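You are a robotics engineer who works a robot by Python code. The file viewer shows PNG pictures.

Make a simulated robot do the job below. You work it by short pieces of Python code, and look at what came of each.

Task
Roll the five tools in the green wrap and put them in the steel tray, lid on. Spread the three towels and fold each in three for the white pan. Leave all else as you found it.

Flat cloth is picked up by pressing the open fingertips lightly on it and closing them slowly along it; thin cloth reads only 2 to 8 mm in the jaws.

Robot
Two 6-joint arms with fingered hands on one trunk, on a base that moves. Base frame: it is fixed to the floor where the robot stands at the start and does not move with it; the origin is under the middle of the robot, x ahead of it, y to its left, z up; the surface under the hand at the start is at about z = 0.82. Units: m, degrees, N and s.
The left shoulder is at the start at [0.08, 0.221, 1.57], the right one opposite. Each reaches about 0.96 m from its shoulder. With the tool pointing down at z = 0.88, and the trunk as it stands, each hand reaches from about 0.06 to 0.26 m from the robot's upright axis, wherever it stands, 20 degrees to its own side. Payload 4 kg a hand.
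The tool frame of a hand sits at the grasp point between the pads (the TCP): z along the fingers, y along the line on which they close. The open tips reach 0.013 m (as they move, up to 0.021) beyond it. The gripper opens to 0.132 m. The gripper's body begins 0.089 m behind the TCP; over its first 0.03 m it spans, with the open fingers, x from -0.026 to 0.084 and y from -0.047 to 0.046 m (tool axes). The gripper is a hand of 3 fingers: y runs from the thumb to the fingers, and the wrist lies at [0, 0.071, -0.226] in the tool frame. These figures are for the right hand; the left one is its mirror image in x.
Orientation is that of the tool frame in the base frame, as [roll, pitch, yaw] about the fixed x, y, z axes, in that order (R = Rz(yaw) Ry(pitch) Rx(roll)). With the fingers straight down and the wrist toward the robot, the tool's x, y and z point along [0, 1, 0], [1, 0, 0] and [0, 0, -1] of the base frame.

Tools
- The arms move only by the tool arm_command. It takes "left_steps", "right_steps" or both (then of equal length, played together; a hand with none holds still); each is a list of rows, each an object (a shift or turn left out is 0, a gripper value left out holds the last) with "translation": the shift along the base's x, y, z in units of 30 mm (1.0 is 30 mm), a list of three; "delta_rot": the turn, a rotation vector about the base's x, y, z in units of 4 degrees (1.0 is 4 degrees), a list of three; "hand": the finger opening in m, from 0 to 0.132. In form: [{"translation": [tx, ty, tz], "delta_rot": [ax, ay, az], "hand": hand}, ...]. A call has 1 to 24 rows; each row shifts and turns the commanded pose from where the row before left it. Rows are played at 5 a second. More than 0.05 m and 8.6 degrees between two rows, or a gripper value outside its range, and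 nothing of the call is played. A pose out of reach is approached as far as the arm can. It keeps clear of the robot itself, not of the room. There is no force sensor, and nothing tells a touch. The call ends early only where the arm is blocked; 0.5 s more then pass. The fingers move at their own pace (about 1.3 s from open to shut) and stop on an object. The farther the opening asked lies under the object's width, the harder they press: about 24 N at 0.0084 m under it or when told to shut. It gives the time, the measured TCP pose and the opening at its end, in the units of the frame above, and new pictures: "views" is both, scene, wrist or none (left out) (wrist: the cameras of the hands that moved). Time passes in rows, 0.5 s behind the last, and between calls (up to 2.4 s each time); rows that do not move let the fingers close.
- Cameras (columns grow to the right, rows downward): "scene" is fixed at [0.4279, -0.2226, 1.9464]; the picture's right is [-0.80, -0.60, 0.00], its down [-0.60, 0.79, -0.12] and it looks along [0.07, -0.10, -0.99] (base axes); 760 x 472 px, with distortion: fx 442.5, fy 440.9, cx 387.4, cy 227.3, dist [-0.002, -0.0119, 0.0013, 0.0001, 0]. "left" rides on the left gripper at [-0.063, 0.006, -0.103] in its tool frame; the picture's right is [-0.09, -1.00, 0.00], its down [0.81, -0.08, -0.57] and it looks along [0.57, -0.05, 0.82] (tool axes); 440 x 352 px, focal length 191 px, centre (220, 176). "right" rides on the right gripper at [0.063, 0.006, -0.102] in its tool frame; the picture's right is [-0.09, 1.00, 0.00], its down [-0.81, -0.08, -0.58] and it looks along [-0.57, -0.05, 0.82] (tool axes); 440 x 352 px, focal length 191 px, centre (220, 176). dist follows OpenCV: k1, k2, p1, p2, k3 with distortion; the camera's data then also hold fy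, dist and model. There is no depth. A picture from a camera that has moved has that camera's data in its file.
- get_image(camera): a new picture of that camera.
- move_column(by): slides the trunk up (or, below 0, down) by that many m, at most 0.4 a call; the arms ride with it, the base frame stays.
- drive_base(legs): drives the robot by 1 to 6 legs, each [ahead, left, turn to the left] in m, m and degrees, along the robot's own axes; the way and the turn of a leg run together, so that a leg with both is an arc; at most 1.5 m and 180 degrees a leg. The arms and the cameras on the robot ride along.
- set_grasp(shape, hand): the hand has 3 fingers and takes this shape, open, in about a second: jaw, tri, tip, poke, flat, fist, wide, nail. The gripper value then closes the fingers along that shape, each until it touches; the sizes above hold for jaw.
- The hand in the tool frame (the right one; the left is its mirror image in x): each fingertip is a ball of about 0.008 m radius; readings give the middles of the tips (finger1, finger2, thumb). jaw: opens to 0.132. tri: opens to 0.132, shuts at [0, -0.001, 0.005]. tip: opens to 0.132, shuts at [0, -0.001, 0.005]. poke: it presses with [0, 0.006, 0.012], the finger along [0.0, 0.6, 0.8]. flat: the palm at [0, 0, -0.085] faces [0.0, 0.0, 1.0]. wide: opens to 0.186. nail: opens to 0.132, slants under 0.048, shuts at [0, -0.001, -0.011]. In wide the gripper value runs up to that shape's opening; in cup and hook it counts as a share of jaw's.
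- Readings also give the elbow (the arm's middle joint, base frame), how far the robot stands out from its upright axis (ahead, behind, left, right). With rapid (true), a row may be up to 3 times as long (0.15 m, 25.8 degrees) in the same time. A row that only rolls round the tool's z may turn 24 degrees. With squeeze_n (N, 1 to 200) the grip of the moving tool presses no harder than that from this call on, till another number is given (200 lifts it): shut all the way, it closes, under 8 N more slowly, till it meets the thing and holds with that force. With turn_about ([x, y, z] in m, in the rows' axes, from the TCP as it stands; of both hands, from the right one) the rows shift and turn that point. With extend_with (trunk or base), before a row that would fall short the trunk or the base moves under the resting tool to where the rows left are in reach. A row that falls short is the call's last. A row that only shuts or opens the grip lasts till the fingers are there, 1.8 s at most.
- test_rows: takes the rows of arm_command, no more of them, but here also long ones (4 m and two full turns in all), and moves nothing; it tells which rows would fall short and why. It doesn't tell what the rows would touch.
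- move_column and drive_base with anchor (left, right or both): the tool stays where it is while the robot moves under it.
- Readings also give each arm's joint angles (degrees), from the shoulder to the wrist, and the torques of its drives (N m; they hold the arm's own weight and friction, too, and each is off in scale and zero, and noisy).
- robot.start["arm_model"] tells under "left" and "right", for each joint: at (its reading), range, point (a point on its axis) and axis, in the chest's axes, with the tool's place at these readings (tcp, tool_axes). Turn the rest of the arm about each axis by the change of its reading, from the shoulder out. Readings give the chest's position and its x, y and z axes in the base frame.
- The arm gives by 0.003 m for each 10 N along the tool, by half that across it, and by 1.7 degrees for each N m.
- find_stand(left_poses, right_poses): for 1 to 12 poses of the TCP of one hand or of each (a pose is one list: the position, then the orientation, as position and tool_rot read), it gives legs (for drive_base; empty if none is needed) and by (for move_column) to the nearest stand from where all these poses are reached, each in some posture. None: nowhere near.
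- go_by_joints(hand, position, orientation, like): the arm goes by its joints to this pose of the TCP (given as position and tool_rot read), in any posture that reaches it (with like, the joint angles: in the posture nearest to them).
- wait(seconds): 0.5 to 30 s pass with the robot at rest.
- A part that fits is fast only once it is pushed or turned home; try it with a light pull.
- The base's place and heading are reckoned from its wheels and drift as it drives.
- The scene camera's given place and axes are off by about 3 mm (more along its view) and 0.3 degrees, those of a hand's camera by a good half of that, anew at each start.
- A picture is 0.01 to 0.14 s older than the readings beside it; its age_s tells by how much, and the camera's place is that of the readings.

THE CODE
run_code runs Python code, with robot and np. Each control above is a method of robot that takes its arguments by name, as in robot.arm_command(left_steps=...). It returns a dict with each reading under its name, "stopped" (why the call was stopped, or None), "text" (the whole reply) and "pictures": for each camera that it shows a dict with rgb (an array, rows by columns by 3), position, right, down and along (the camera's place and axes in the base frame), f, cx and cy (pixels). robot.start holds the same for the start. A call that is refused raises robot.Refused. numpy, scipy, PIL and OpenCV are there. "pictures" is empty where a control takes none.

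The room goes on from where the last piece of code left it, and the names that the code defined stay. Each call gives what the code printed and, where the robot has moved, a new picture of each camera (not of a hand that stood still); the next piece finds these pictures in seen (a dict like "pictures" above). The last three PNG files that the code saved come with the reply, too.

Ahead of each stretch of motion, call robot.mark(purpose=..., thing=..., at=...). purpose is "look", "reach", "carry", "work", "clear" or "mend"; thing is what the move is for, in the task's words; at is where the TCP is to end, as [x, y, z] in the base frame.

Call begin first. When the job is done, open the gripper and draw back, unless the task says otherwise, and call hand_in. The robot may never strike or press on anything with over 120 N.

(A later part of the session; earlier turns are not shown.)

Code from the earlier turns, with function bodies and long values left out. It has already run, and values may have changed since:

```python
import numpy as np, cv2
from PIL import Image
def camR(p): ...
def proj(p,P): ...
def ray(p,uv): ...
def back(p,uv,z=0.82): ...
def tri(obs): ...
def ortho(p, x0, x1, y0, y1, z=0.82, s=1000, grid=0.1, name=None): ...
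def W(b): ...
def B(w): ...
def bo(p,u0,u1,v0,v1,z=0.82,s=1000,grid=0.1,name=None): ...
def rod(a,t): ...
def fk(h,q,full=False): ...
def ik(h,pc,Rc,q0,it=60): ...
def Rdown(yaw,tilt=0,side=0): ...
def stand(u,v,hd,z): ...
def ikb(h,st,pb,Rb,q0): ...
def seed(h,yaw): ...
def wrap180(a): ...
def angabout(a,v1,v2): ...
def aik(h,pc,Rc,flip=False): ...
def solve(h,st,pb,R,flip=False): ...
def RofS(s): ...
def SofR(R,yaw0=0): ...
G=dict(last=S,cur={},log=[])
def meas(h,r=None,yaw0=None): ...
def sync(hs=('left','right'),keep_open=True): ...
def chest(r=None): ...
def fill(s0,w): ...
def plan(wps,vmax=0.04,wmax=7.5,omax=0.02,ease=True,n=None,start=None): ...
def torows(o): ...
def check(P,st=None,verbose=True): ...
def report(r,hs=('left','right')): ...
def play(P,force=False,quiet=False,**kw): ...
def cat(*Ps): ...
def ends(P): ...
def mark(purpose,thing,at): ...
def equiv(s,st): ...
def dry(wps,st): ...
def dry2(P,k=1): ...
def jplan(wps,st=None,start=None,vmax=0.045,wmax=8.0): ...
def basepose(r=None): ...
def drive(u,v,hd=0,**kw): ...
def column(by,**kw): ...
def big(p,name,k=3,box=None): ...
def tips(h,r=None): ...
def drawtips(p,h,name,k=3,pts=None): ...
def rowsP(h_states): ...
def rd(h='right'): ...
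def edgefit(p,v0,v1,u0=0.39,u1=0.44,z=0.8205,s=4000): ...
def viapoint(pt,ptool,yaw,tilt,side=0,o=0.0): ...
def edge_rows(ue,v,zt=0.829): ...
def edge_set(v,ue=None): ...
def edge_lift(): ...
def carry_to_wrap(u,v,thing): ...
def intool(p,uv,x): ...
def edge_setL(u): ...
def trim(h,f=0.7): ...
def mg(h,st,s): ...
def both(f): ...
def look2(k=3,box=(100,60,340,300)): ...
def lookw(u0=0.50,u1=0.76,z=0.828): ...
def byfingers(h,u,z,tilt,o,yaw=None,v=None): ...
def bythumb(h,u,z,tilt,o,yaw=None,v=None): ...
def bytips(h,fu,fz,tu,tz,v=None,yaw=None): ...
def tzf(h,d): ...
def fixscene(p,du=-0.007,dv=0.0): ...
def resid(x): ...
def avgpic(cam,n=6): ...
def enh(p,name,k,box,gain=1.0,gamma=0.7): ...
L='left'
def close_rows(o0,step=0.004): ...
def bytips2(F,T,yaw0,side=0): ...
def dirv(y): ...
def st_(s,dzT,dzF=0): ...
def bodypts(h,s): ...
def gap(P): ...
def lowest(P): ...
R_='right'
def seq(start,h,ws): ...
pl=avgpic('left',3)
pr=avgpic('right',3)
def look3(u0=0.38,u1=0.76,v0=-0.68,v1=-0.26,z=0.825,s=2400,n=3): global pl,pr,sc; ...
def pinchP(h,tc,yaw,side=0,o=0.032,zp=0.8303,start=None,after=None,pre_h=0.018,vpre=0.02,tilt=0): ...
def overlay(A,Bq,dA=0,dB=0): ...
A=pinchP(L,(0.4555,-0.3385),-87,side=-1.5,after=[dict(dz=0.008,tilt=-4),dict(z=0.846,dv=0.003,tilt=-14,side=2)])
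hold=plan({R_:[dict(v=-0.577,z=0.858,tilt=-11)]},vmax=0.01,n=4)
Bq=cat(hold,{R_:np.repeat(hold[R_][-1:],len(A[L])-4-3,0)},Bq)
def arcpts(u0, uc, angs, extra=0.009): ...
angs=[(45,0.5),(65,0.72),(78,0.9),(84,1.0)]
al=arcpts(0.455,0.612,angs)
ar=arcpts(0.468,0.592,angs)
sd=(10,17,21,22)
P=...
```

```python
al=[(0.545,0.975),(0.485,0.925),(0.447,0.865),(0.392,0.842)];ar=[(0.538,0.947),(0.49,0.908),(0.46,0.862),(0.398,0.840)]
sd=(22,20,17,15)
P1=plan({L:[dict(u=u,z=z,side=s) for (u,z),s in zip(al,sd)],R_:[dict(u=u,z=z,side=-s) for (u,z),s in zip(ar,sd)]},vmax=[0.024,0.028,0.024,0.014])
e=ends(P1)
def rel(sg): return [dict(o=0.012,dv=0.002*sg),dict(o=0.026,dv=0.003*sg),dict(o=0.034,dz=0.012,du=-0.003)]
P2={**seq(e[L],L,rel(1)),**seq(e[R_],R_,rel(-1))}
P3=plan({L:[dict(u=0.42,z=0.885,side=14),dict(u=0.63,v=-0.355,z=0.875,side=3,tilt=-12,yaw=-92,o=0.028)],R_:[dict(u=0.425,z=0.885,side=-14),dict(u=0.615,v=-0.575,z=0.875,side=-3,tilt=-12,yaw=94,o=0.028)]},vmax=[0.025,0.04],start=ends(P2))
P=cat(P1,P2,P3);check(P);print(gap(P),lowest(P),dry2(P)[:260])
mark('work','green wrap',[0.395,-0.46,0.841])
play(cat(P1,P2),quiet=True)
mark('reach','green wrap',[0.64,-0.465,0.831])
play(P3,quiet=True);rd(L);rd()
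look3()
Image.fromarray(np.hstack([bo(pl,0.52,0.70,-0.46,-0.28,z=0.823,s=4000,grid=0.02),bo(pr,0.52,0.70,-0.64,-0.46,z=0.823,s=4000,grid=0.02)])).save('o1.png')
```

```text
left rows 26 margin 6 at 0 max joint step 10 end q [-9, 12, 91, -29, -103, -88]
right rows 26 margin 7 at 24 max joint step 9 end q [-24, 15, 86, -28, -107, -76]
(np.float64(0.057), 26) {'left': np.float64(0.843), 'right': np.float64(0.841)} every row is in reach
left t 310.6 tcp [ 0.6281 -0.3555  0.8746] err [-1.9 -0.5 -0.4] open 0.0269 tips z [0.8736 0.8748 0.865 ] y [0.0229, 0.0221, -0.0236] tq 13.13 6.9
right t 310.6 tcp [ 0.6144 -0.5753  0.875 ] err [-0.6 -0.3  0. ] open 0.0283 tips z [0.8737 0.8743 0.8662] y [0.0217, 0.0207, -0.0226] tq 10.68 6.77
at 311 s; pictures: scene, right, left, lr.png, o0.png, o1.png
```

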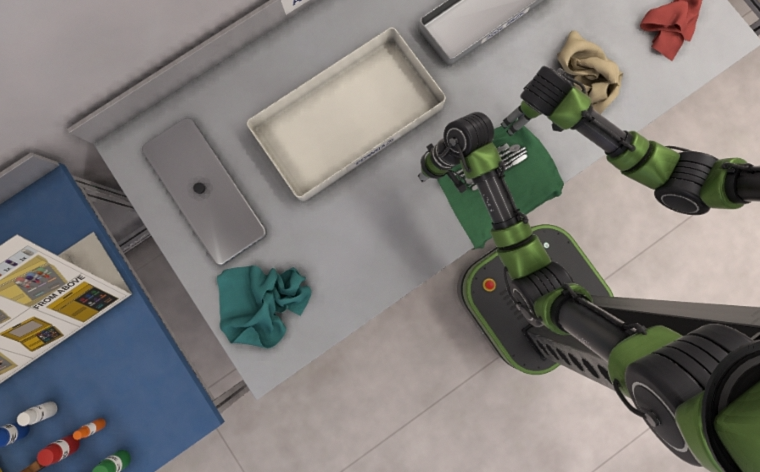

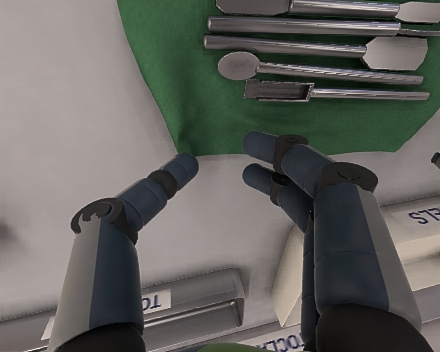

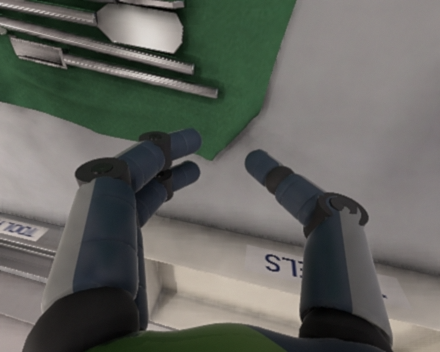

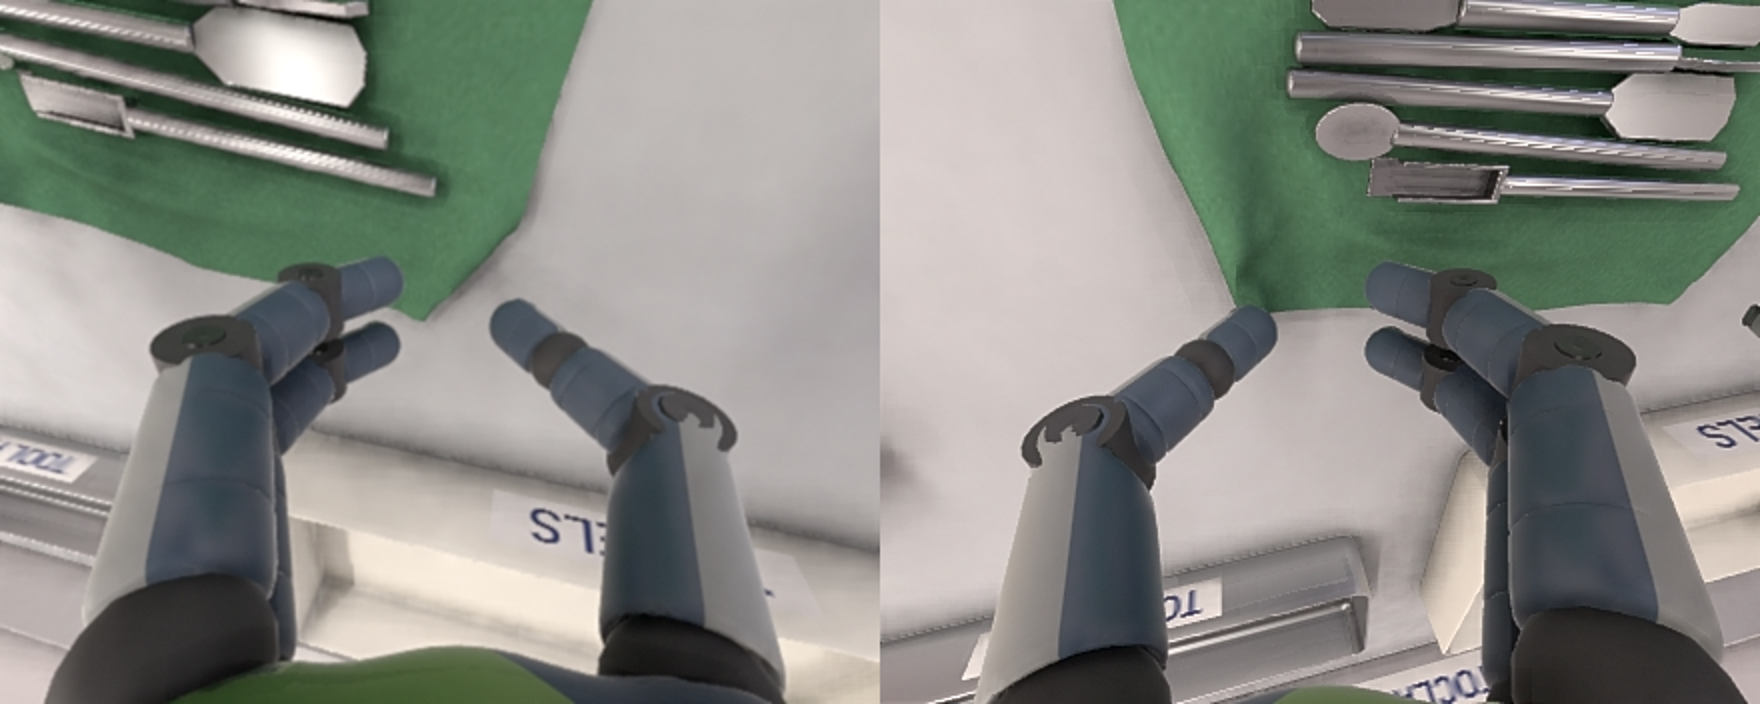

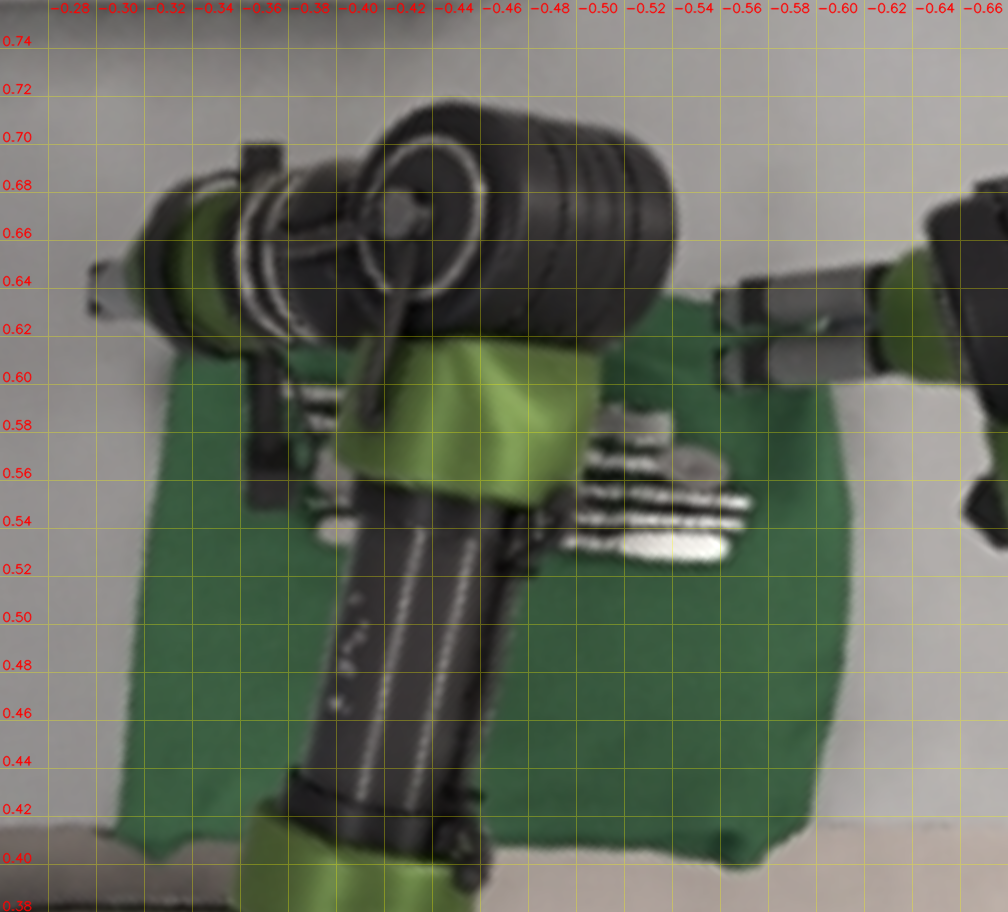

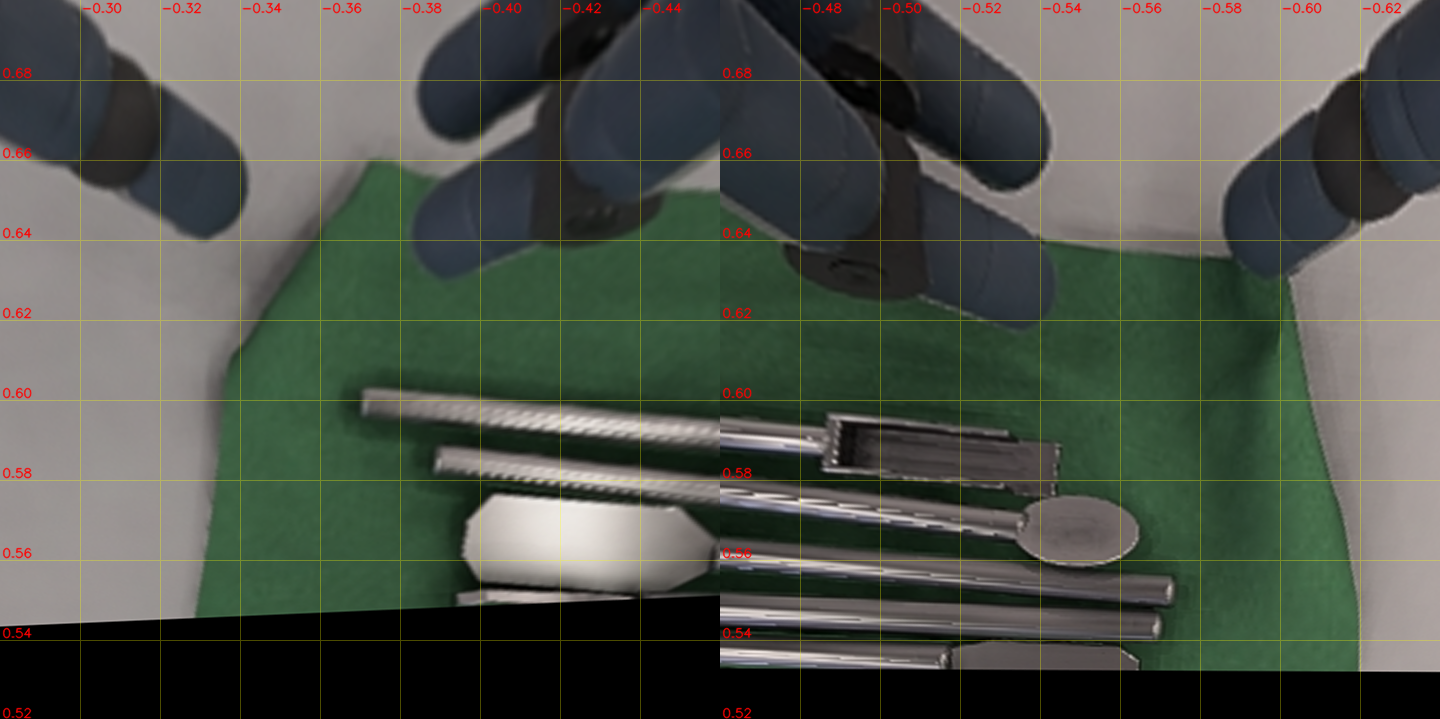

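```python
trim(L,0.6);trim(R_,0.6)
A=pinchP(R_,(0.629,-0.574),92,side=-2,o=0.028,after=[dict(dz=0.008,tilt=-4),dict(z=0.845,du=0.004,dv=-0.004,tilt=-14,side=-3)])
hold=plan({L:[dict(u=0.642,v=-0.366,z=0.862,tilt=-13)]},vmax=0.01,n=4)
Bq=pinchP(L,(0.6445,-0.389),-90,side=2,o=0.028,start=hold[L][-1],after=[dict(dz=0.008,tilt=-4),dict(z=0.845,du=0.004,dv=0.008,tilt=-12,side=3)])
Bq=cat(hold,{L:np.repeat(hold[L][-1:],len(A[R_])-4-2,0)},Bq)
P=overlay(A,Bq);m=check(P);g=gap(P);t=dry2(P);print(g,t[:300])
if m>0 and g[0]>-0.004 and 'every row' in t:
    play(P,quiet=True,squeeze_n=24);rd(L);rd();look3()
```

```text
right rows 29 margin 8 at 1 max joint step 8 end q [-22, 17, 79, -26, -101, -73]
left rows 29 margin 12 at 16 max joint step 5 end q [-12, 15, 81, -28, -99, -80]
(np.float64(-0.013), 17) every row is in reach
at 311 s; pictures: scene
```

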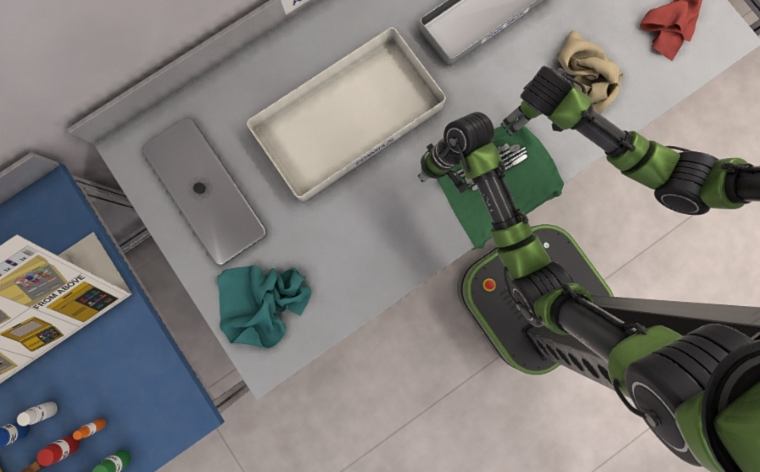

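```python
A=pinchP(R_,(0.629,-0.574),92,side=-2,o=0.028,after=[dict(dz=0.008,tilt=-7),dict(z=0.847,du=0.004,dv=-0.005,tilt=-22,side=-3)])
hold=plan({L:[dict(u=0.642,v=-0.362,z=0.862,tilt=-17)]},vmax=0.01,n=3)
Bq=pinchP(L,(0.6445,-0.389),-90,side=2,o=0.028,start=hold[L][-1],after=[dict(dz=0.008,tilt=-5),dict(z=0.846,du=0.004,dv=0.008,tilt=-14,side=3)])
Bq=cat(hold,{L:np.repeat(hold[L][-1:],len(A[R_])-4-2,0)},Bq)
P=overlay(A,Bq);m=check(P);g=gap(P);t=dry2(P);print(g,t[:300])
if m>0 and g[0]>0.0 and 'every row' in t:
    play(P,quiet=True,squeeze_n=24);rd(L);rd();look3()
```

```text
right rows 29 margin 8 at 1 max joint step 8 end q [-18, 16, 81, -18, -99, -75]
left rows 29 margin 12 at 16 max joint step 6 end q [-11, 15, 82, -26, -99, -81]
(np.float64(0.02), 17) every row is in reach
left t 319.9 tcp [ 0.6475 -0.3813  0.8456] err [-1.  -0.3 -0.4] open 0.0061 tips z [0.8436 0.8455 0.8443] y [0.0061, 0.0055, -0.0037] tq 14.06 6.83
right t 319.9 tcp [ 0.6341 -0.5813  0.8456] err [ 1.1 -2.3 -1.4] open 0.0 tips z [0.8427 0.8427 0.8443] y [0.0007, 0.0011, -0.0003] tq 10.84 6.48
at 320 s; pictures: scene, right, left, lr.png, o0.png
```

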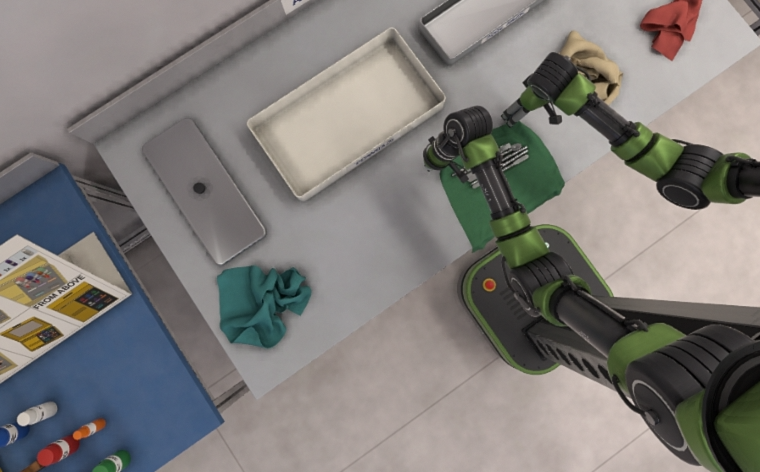

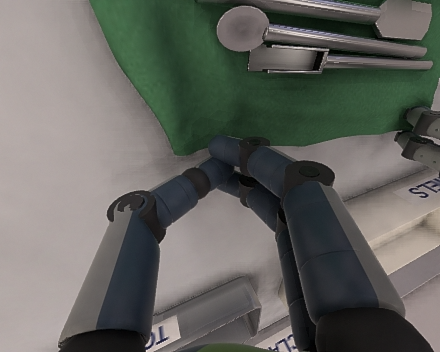

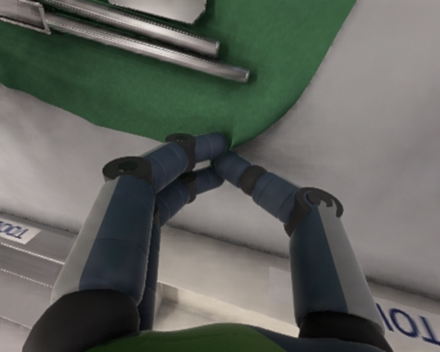

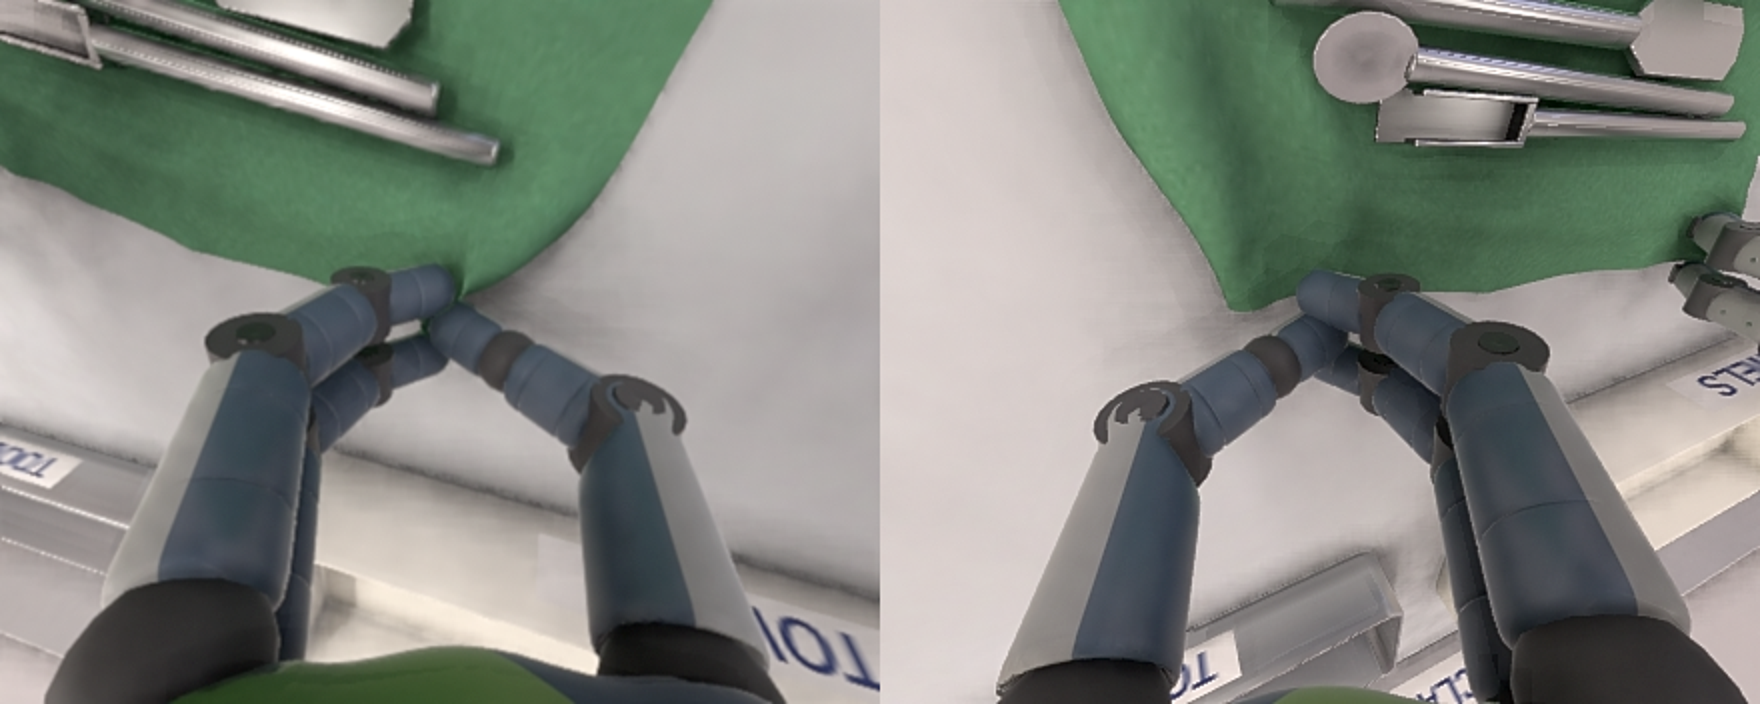

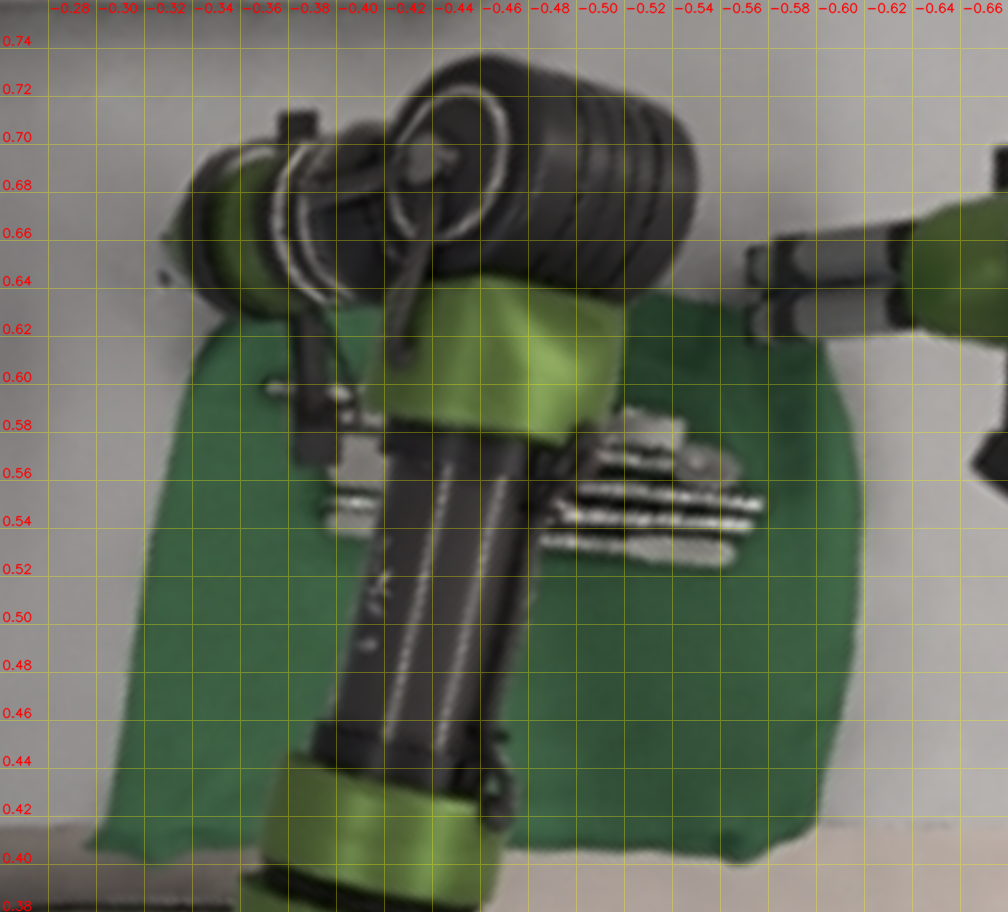

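```python
c=B(back(pr,(175,155),0.824));e=B(back(pr,(300,145),0.823));print(c,e)
tc=(c[0]-0.0105,c[1]+0.009+0.0258)
lean=plan({L:[dict(dv=0.003,tilt=-24)]},n=2)
up=plan({R_:[dict(u=tc[0],v=tc[1]-0.004,z=0.846,tilt=-8,side=-2,o=0.034)]},vmax=0.01,wmax=7,omax=0.016)
Bq=cat(up,pinchP(R_,tc,92,side=-2,o=0.034,zp=0.8297,start=up[R_][-1],after=[dict(dz=0.008,tilt=-5),dict(z=0.846,du=0.006,dv=-0.006,tilt=-15,side=-3)]))
P=overlay(lean,Bq);m=check(P);g=gap(P);t=dry2(P);print(tc,g,t[:300])
if m>0 and g[0]>0.0 and 'every row' in t:
    mark('mend','green wrap',[tc[0],tc[1],0.83])
    play(P,quiet=True,squeeze_n=24);rd(L);rd();look3()
```

```text
[ 0.63112678 -0.60367907  0.824     ] [ 0.65105565 -0.49491363  0.823     ]
left rows 20 margin 16 at 0 max joint step 5 end q [-5, 14, 83, -16, -96, -84]
right rows 20 margin 9 at 6 max joint step 4 end q [-22, 16, 80, -25, -102, -73]
(np.float64(0.6206267809034496), np.float64(-0.5688790746533988)) (np.float64(0.031), 6) every row is in reach
left t 325.3 tcp [ 0.6493 -0.3782  0.8467] err [ 0.8 -0.2  0.7] open 0.0046 tips z [0.8451 0.8476 0.8458] y [0.0069, 0.0055, -0.0023] tq 13.62 6.72
right t 325.3 tcp [ 0.6261 -0.5763  0.8452] err [-0.5 -1.5 -0.8] open 0.0 tips z [0.8408 0.8433 0.8429] y [0.0026, 0.0025, -0.0007] tq 10.68 7.23
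at 325 s; pictures: scene, right, left, lr.png, o0.png
```

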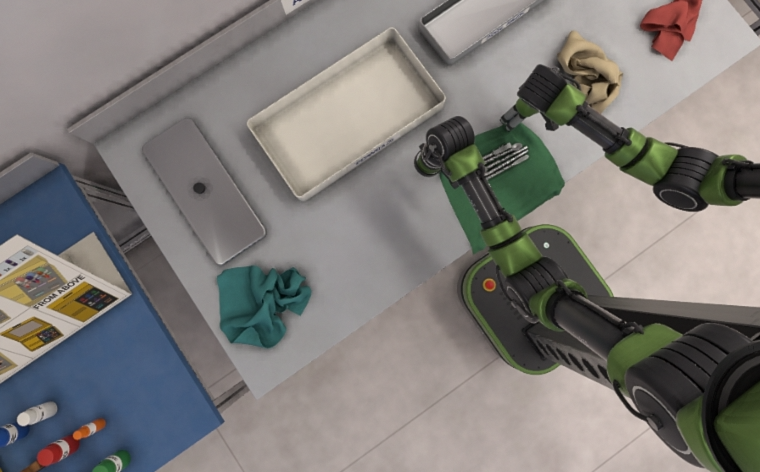

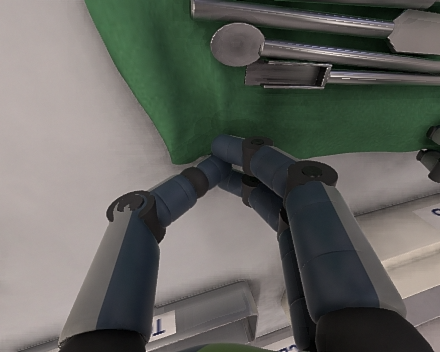

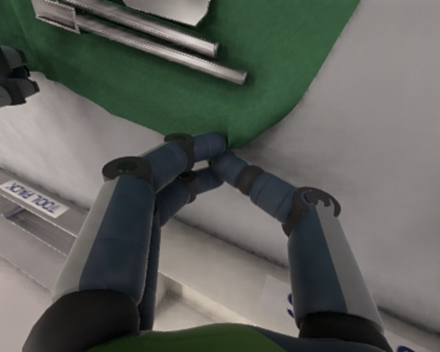

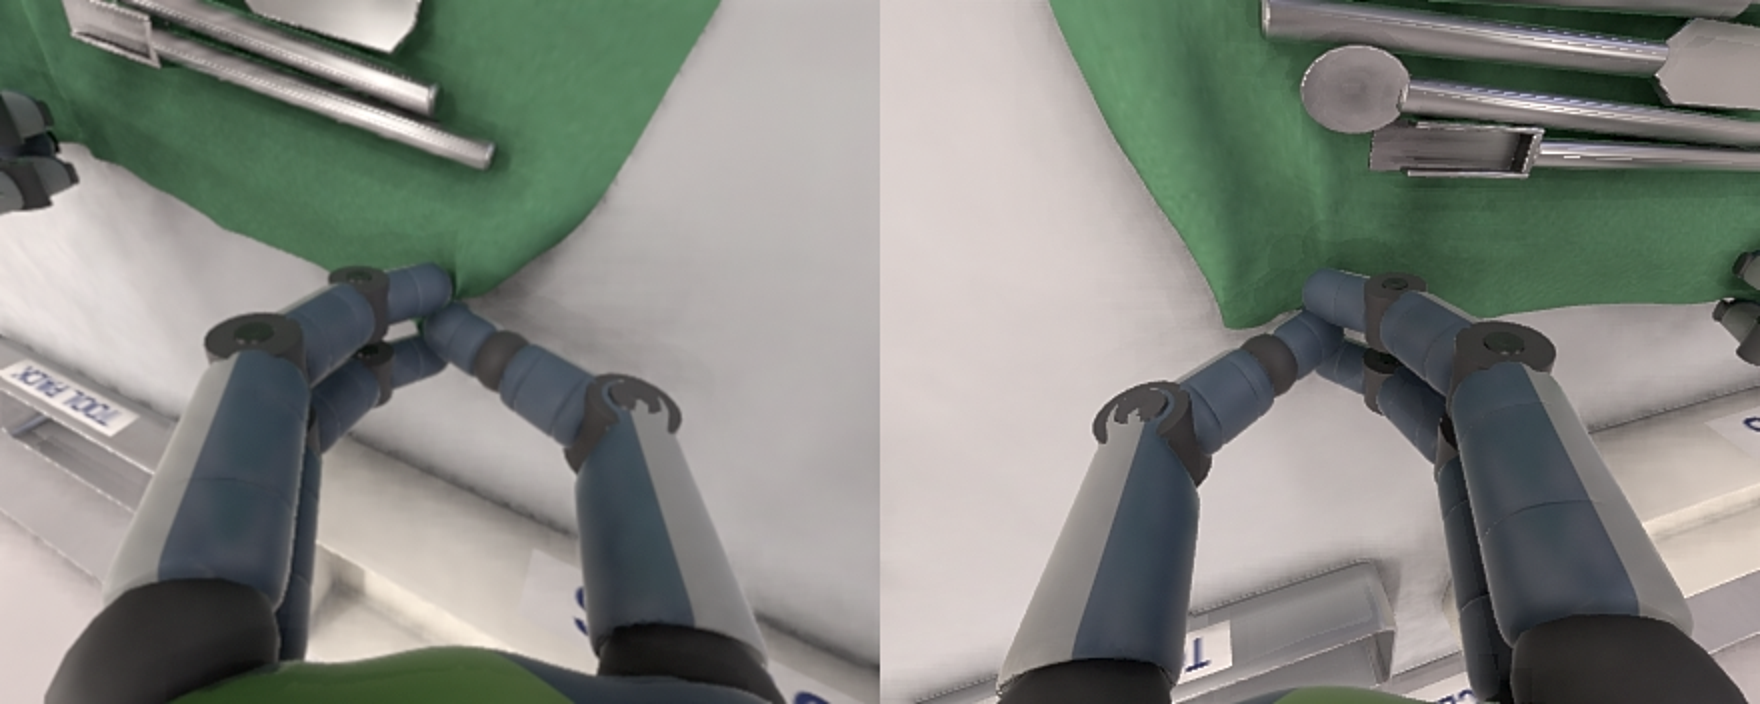

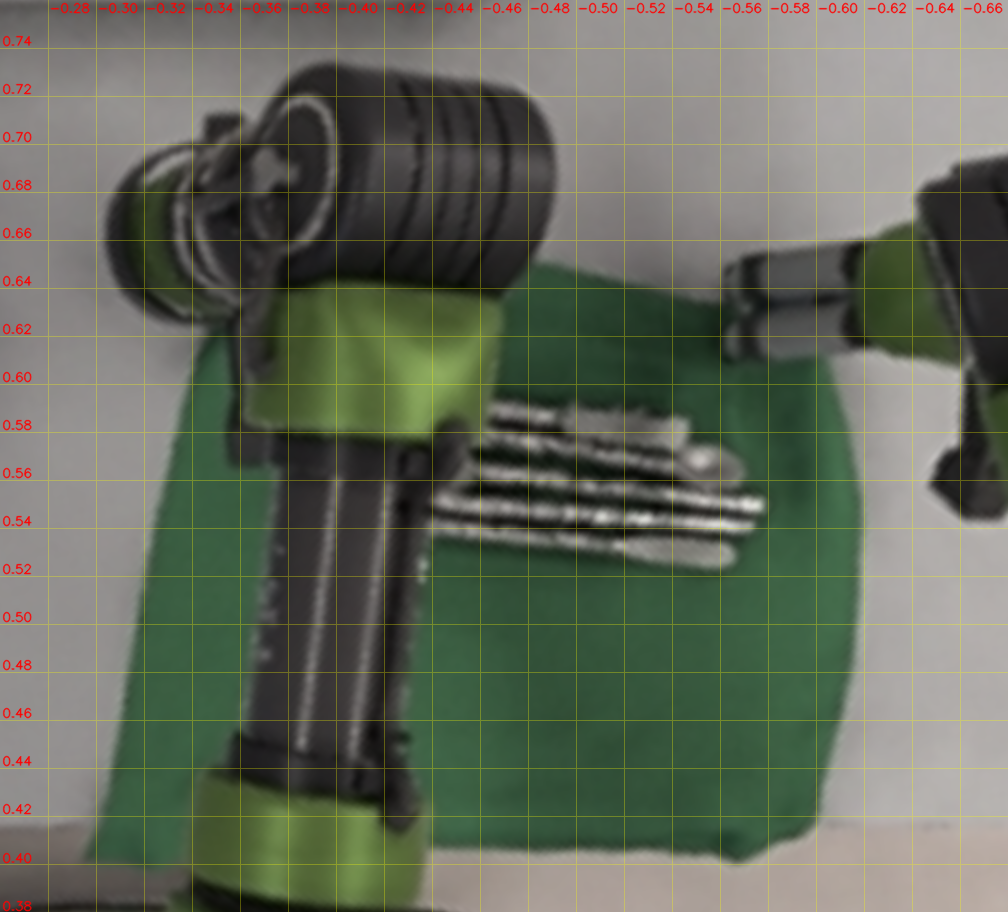

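```python
c=B(back(pr,(173,163),0.824));print(c)
tc=(c[0]-0.010,c[1]+0.007+0.0258)
up=plan({R_:[dict(u=tc[0],v=tc[1]-0.002,z=0.846,tilt=-6,side=-2,o=0.034)]},vmax=0.01,wmax=7,omax=0.016)
Bq=cat(up,pinchP(R_,tc,92,side=-2,o=0.034,zp=0.830,start=up[R_][-1]))
give=plan({L:[dict(dv=-0.026,tilt=-28)]},n=len(Bq[R_])-5)
P=overlay(give,Bq);m=check(P);g=gap(P);t=dry2(P);print(tc,g,t[:300])
if m>0 and g[0]>0.0 and 'every row' in t:
    play(P,quiet=True,squeeze_n=24);rd(L);rd();look3()
```

```text
[ 0.6321661  -0.60334314  0.824     ]
left rows 15 margin 19 at 0 max joint step 0 end q [-6, 14, 82, -12, -96, -83]
right rows 15 margin 9 at 5 max joint step 4 end q [-29, 21, 69, -37, -105, -68]
(np.float64(0.6221660975989174), np.float64(-0.5705431417317655)) (np.float64(0.023), 11) every row is in reach
left t 328.6 tcp [ 0.6485 -0.4029  0.8459] err [-0.   1.1 -0.1] open 0.0046 tips z [0.8448 0.8472 0.8449] y [0.0069, 0.0055, -0.0023] tq 14.14 5.53
right t 328.6 tcp [ 0.6223 -0.5693  0.8315] err [0.2 1.3 1.5] open 0.0085 tips z [0.8295 0.8294 0.8325] y [0.0053, 0.0058, -0.0023] tq 9.87 4.79
at 329 s; pictures: scene, right, left, lr.png, o0.png
```

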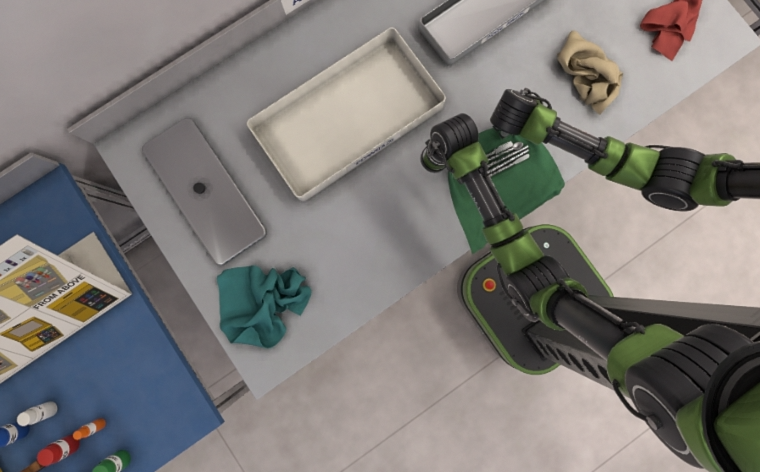

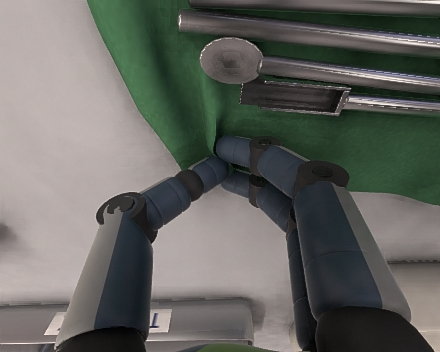

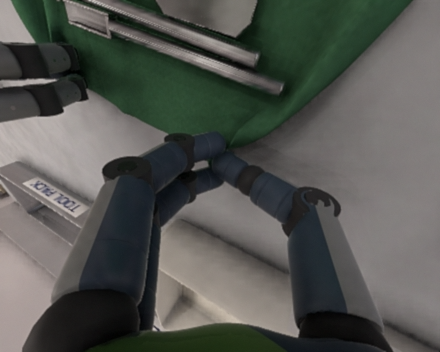

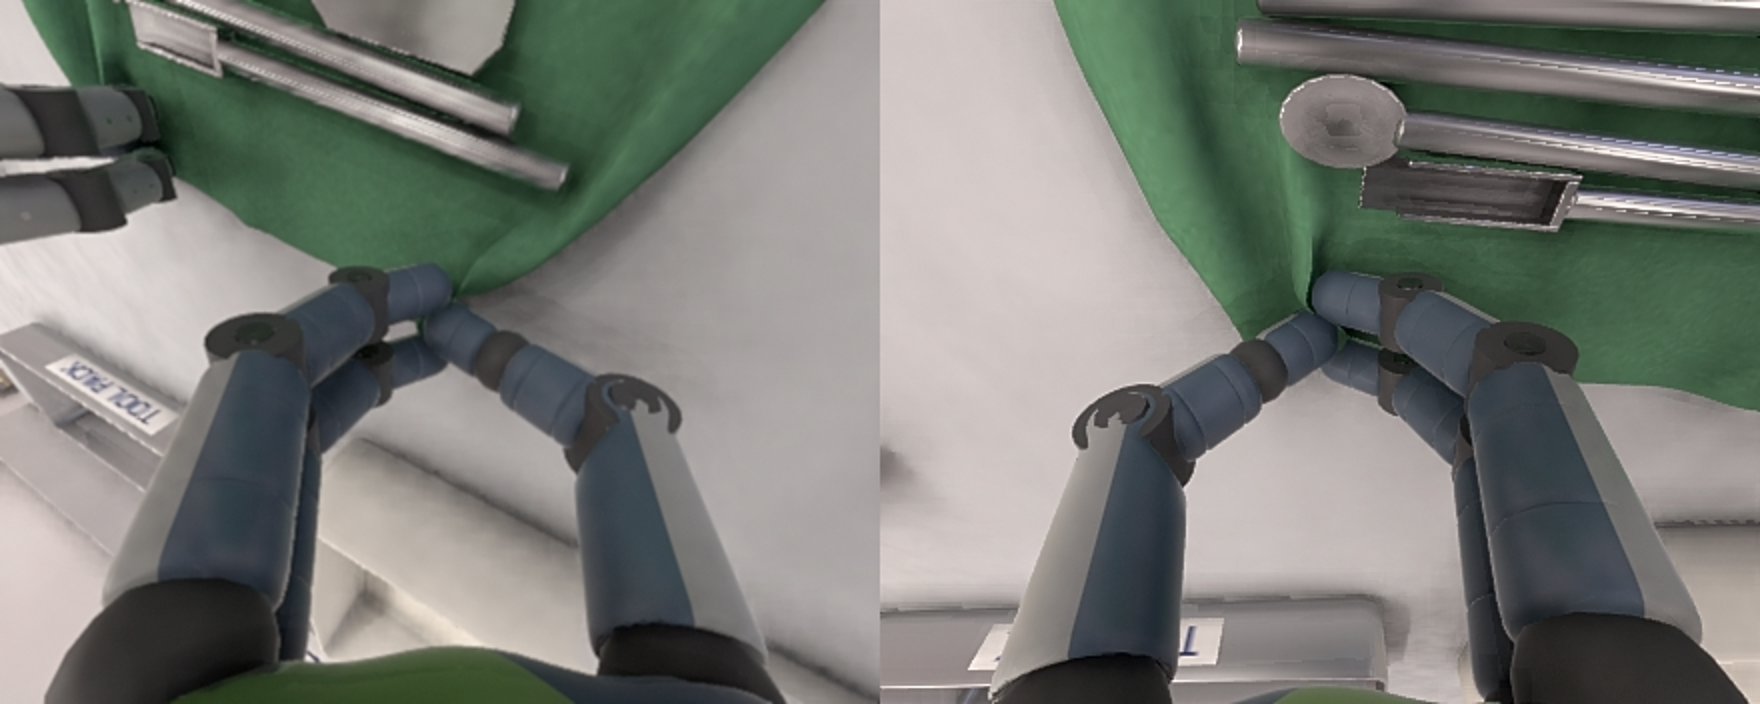

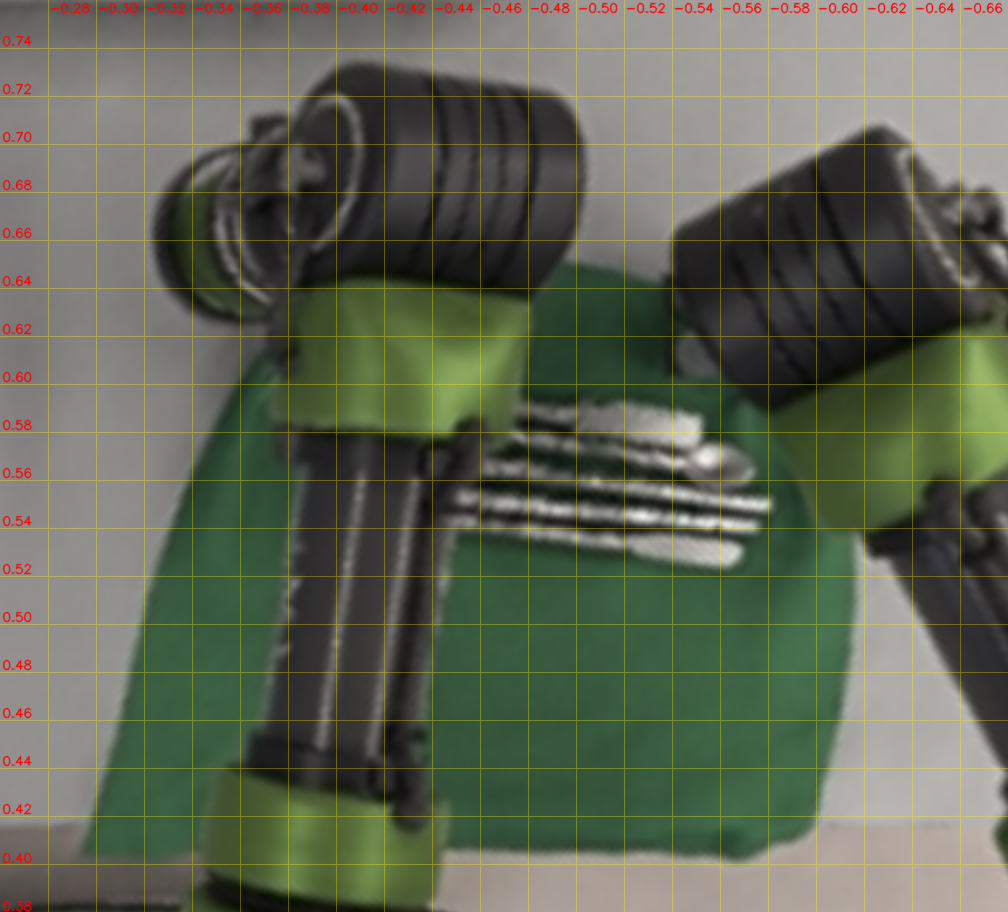

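```python
pl_=[(0.655,-0.400,0.846,-25,3),(0.690,-0.394,0.846,-20,3)];pr_=[(0.630,-0.569,0.842,-8,-2),(0.680,-0.567,0.845,-17,-3)]
mk=lambda a:[dict(u=u,v=v,z=z,tilt=t,side=s) for u,v,z,t,s in a]
P=plan({L:mk(pl_),R_:mk(pr_)},vmax=[0.008,0.012]);check(P);print(gap(P))
mark('work','green wrap',[0.685,-0.48,0.846])
play(P,quiet=True);rd(L);rd();look3()
```

```text
left rows 7 margin 19 at 3 max joint step 3 end q [-8, 22, 72, -20, -94, -81]
right rows 7 margin 10 at 0 max joint step 4 end q [-20, 25, 66, -23, -96, -73]
(np.float64(0.023), 0)
left t 330.5 tcp [ 0.6905 -0.395   0.8472] err [ 0.5 -1.   1.2] open 0.0046 tips z [0.845  0.8477 0.8464] y [0.0069, 0.0055, -0.0023] tq 15.82 5.44
right t 330.5 tcp [ 0.6814 -0.5688  0.8432] err [ 1.4 -1.8 -1.8] open 0.0079 tips z [0.8426 0.8431 0.8435] y [0.0053, 0.0058, -0.0023] tq 13.1 7.02
at 331 s; pictures: scene, right, left, lr.png, o0.png
```

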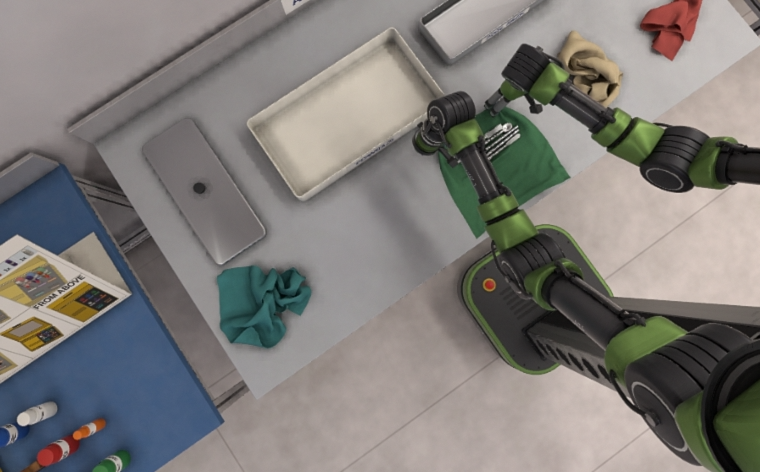

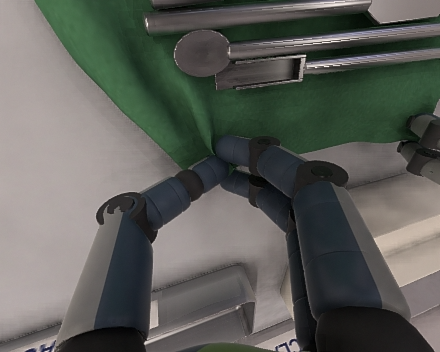

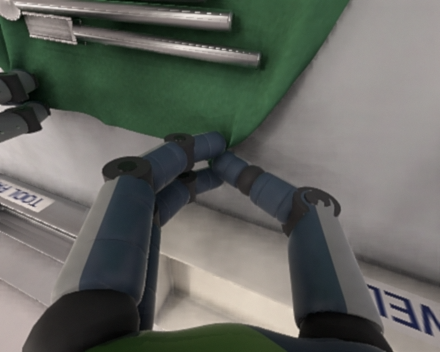

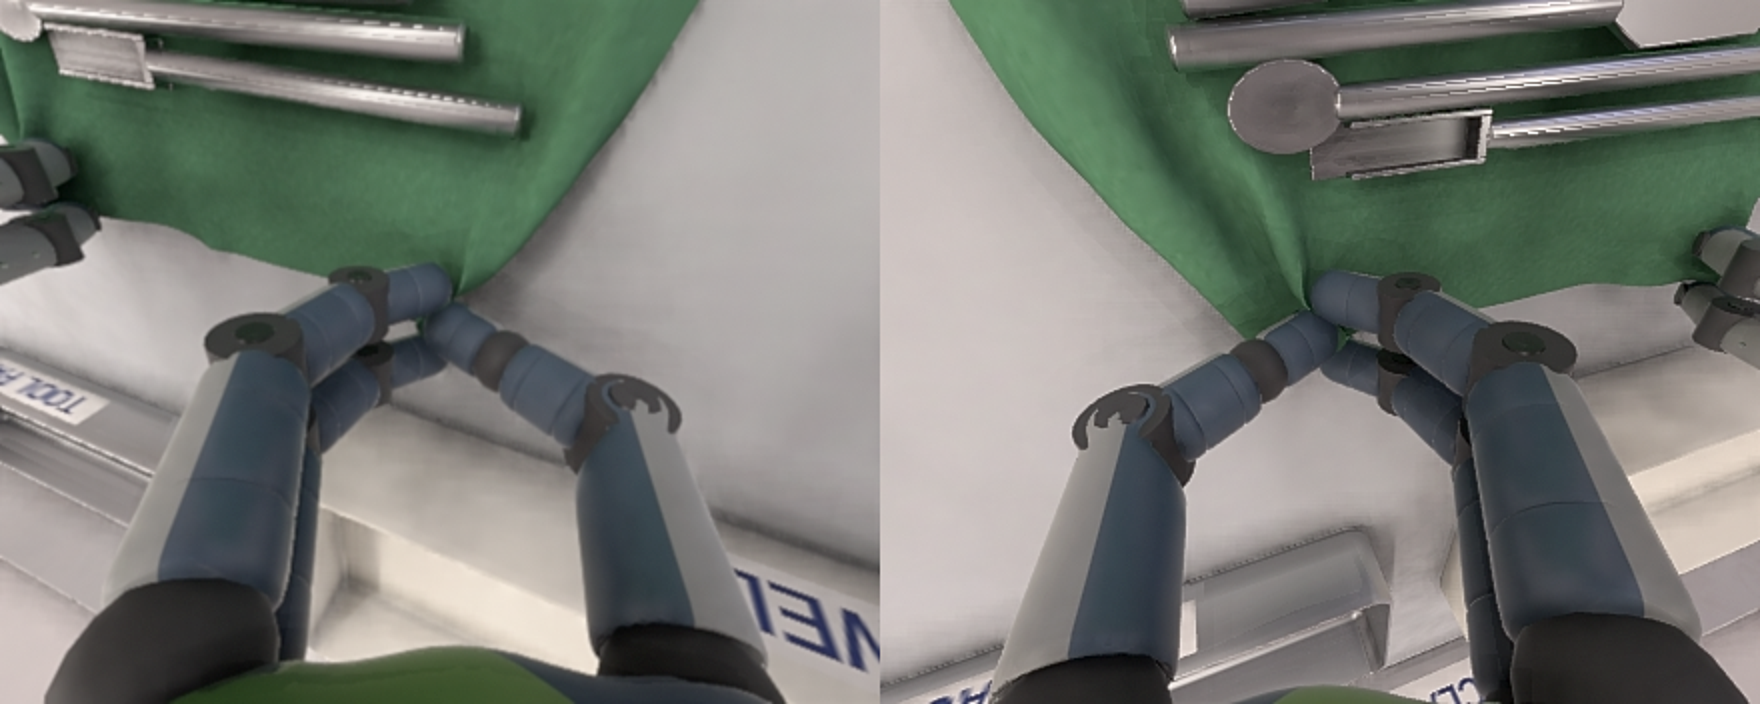

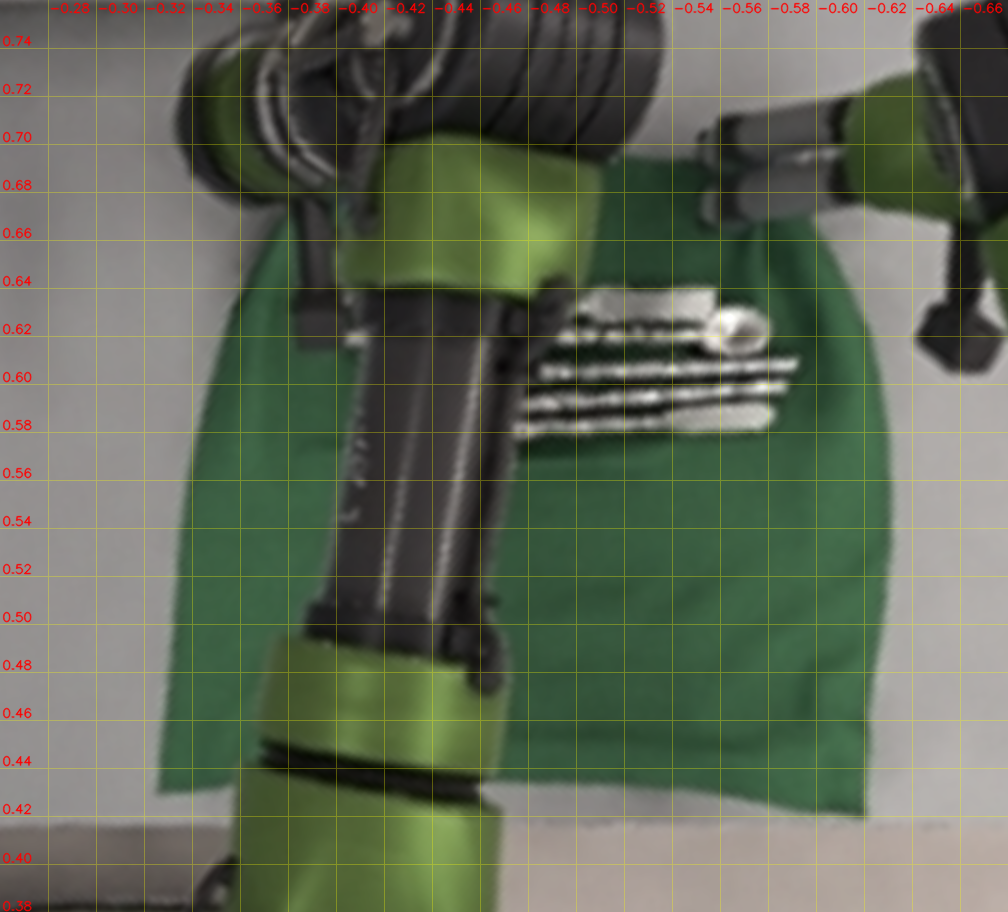

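```python
arc=[(0.672,0.868,10),(0.643,0.884,20),(0.610,0.878,28),(0.584,0.856,33)]
P=plan({L:[dict(u=u+0.003,z=z,side=s,tilt=-19) for u,z,s in arc],R_:[dict(u=u-0.004,z=z,side=-s) for u,z,s in arc]},vmax=[0.013,0.013,0.012,0.010],wmax=5)
check(P);print(gap(P),lowest(P),dry2(P)[:200])
mark('work','green wrap',[0.584,-0.48,0.856])
play(P,quiet=True);rd(L);rd();look3()
```

```text
left rows 12 margin 19 at 2 max joint step 6 end q [-17, -11, 108, -31, -80, -54]
right rows 12 margin 17 at 3 max joint step 6 end q [-33, -5, 102, -35, -87, -45]
(np.float64(0.04), 12) {'left': np.float64(0.845), 'right': np.float64(0.845)} every row is in reach
left t 333.5 tcp [ 0.5873 -0.3936  0.8554] err [ 0.3  0.4 -0.6] open 0.0047 tips z [0.8482 0.8609 0.8562] y [0.0069, 0.0031, -0.0013] tq 5.83 6.35
right t 333.5 tcp [ 0.5809 -0.5682  0.8551] err [ 0.9 -1.2 -0.9] open 0.0077 tips z [0.848  0.8606 0.8548] y [0.0066, 0.005, -0.0023] tq 6.08 7.05
at 335 s; pictures: scene, right, left, lr.png, o0.png
```

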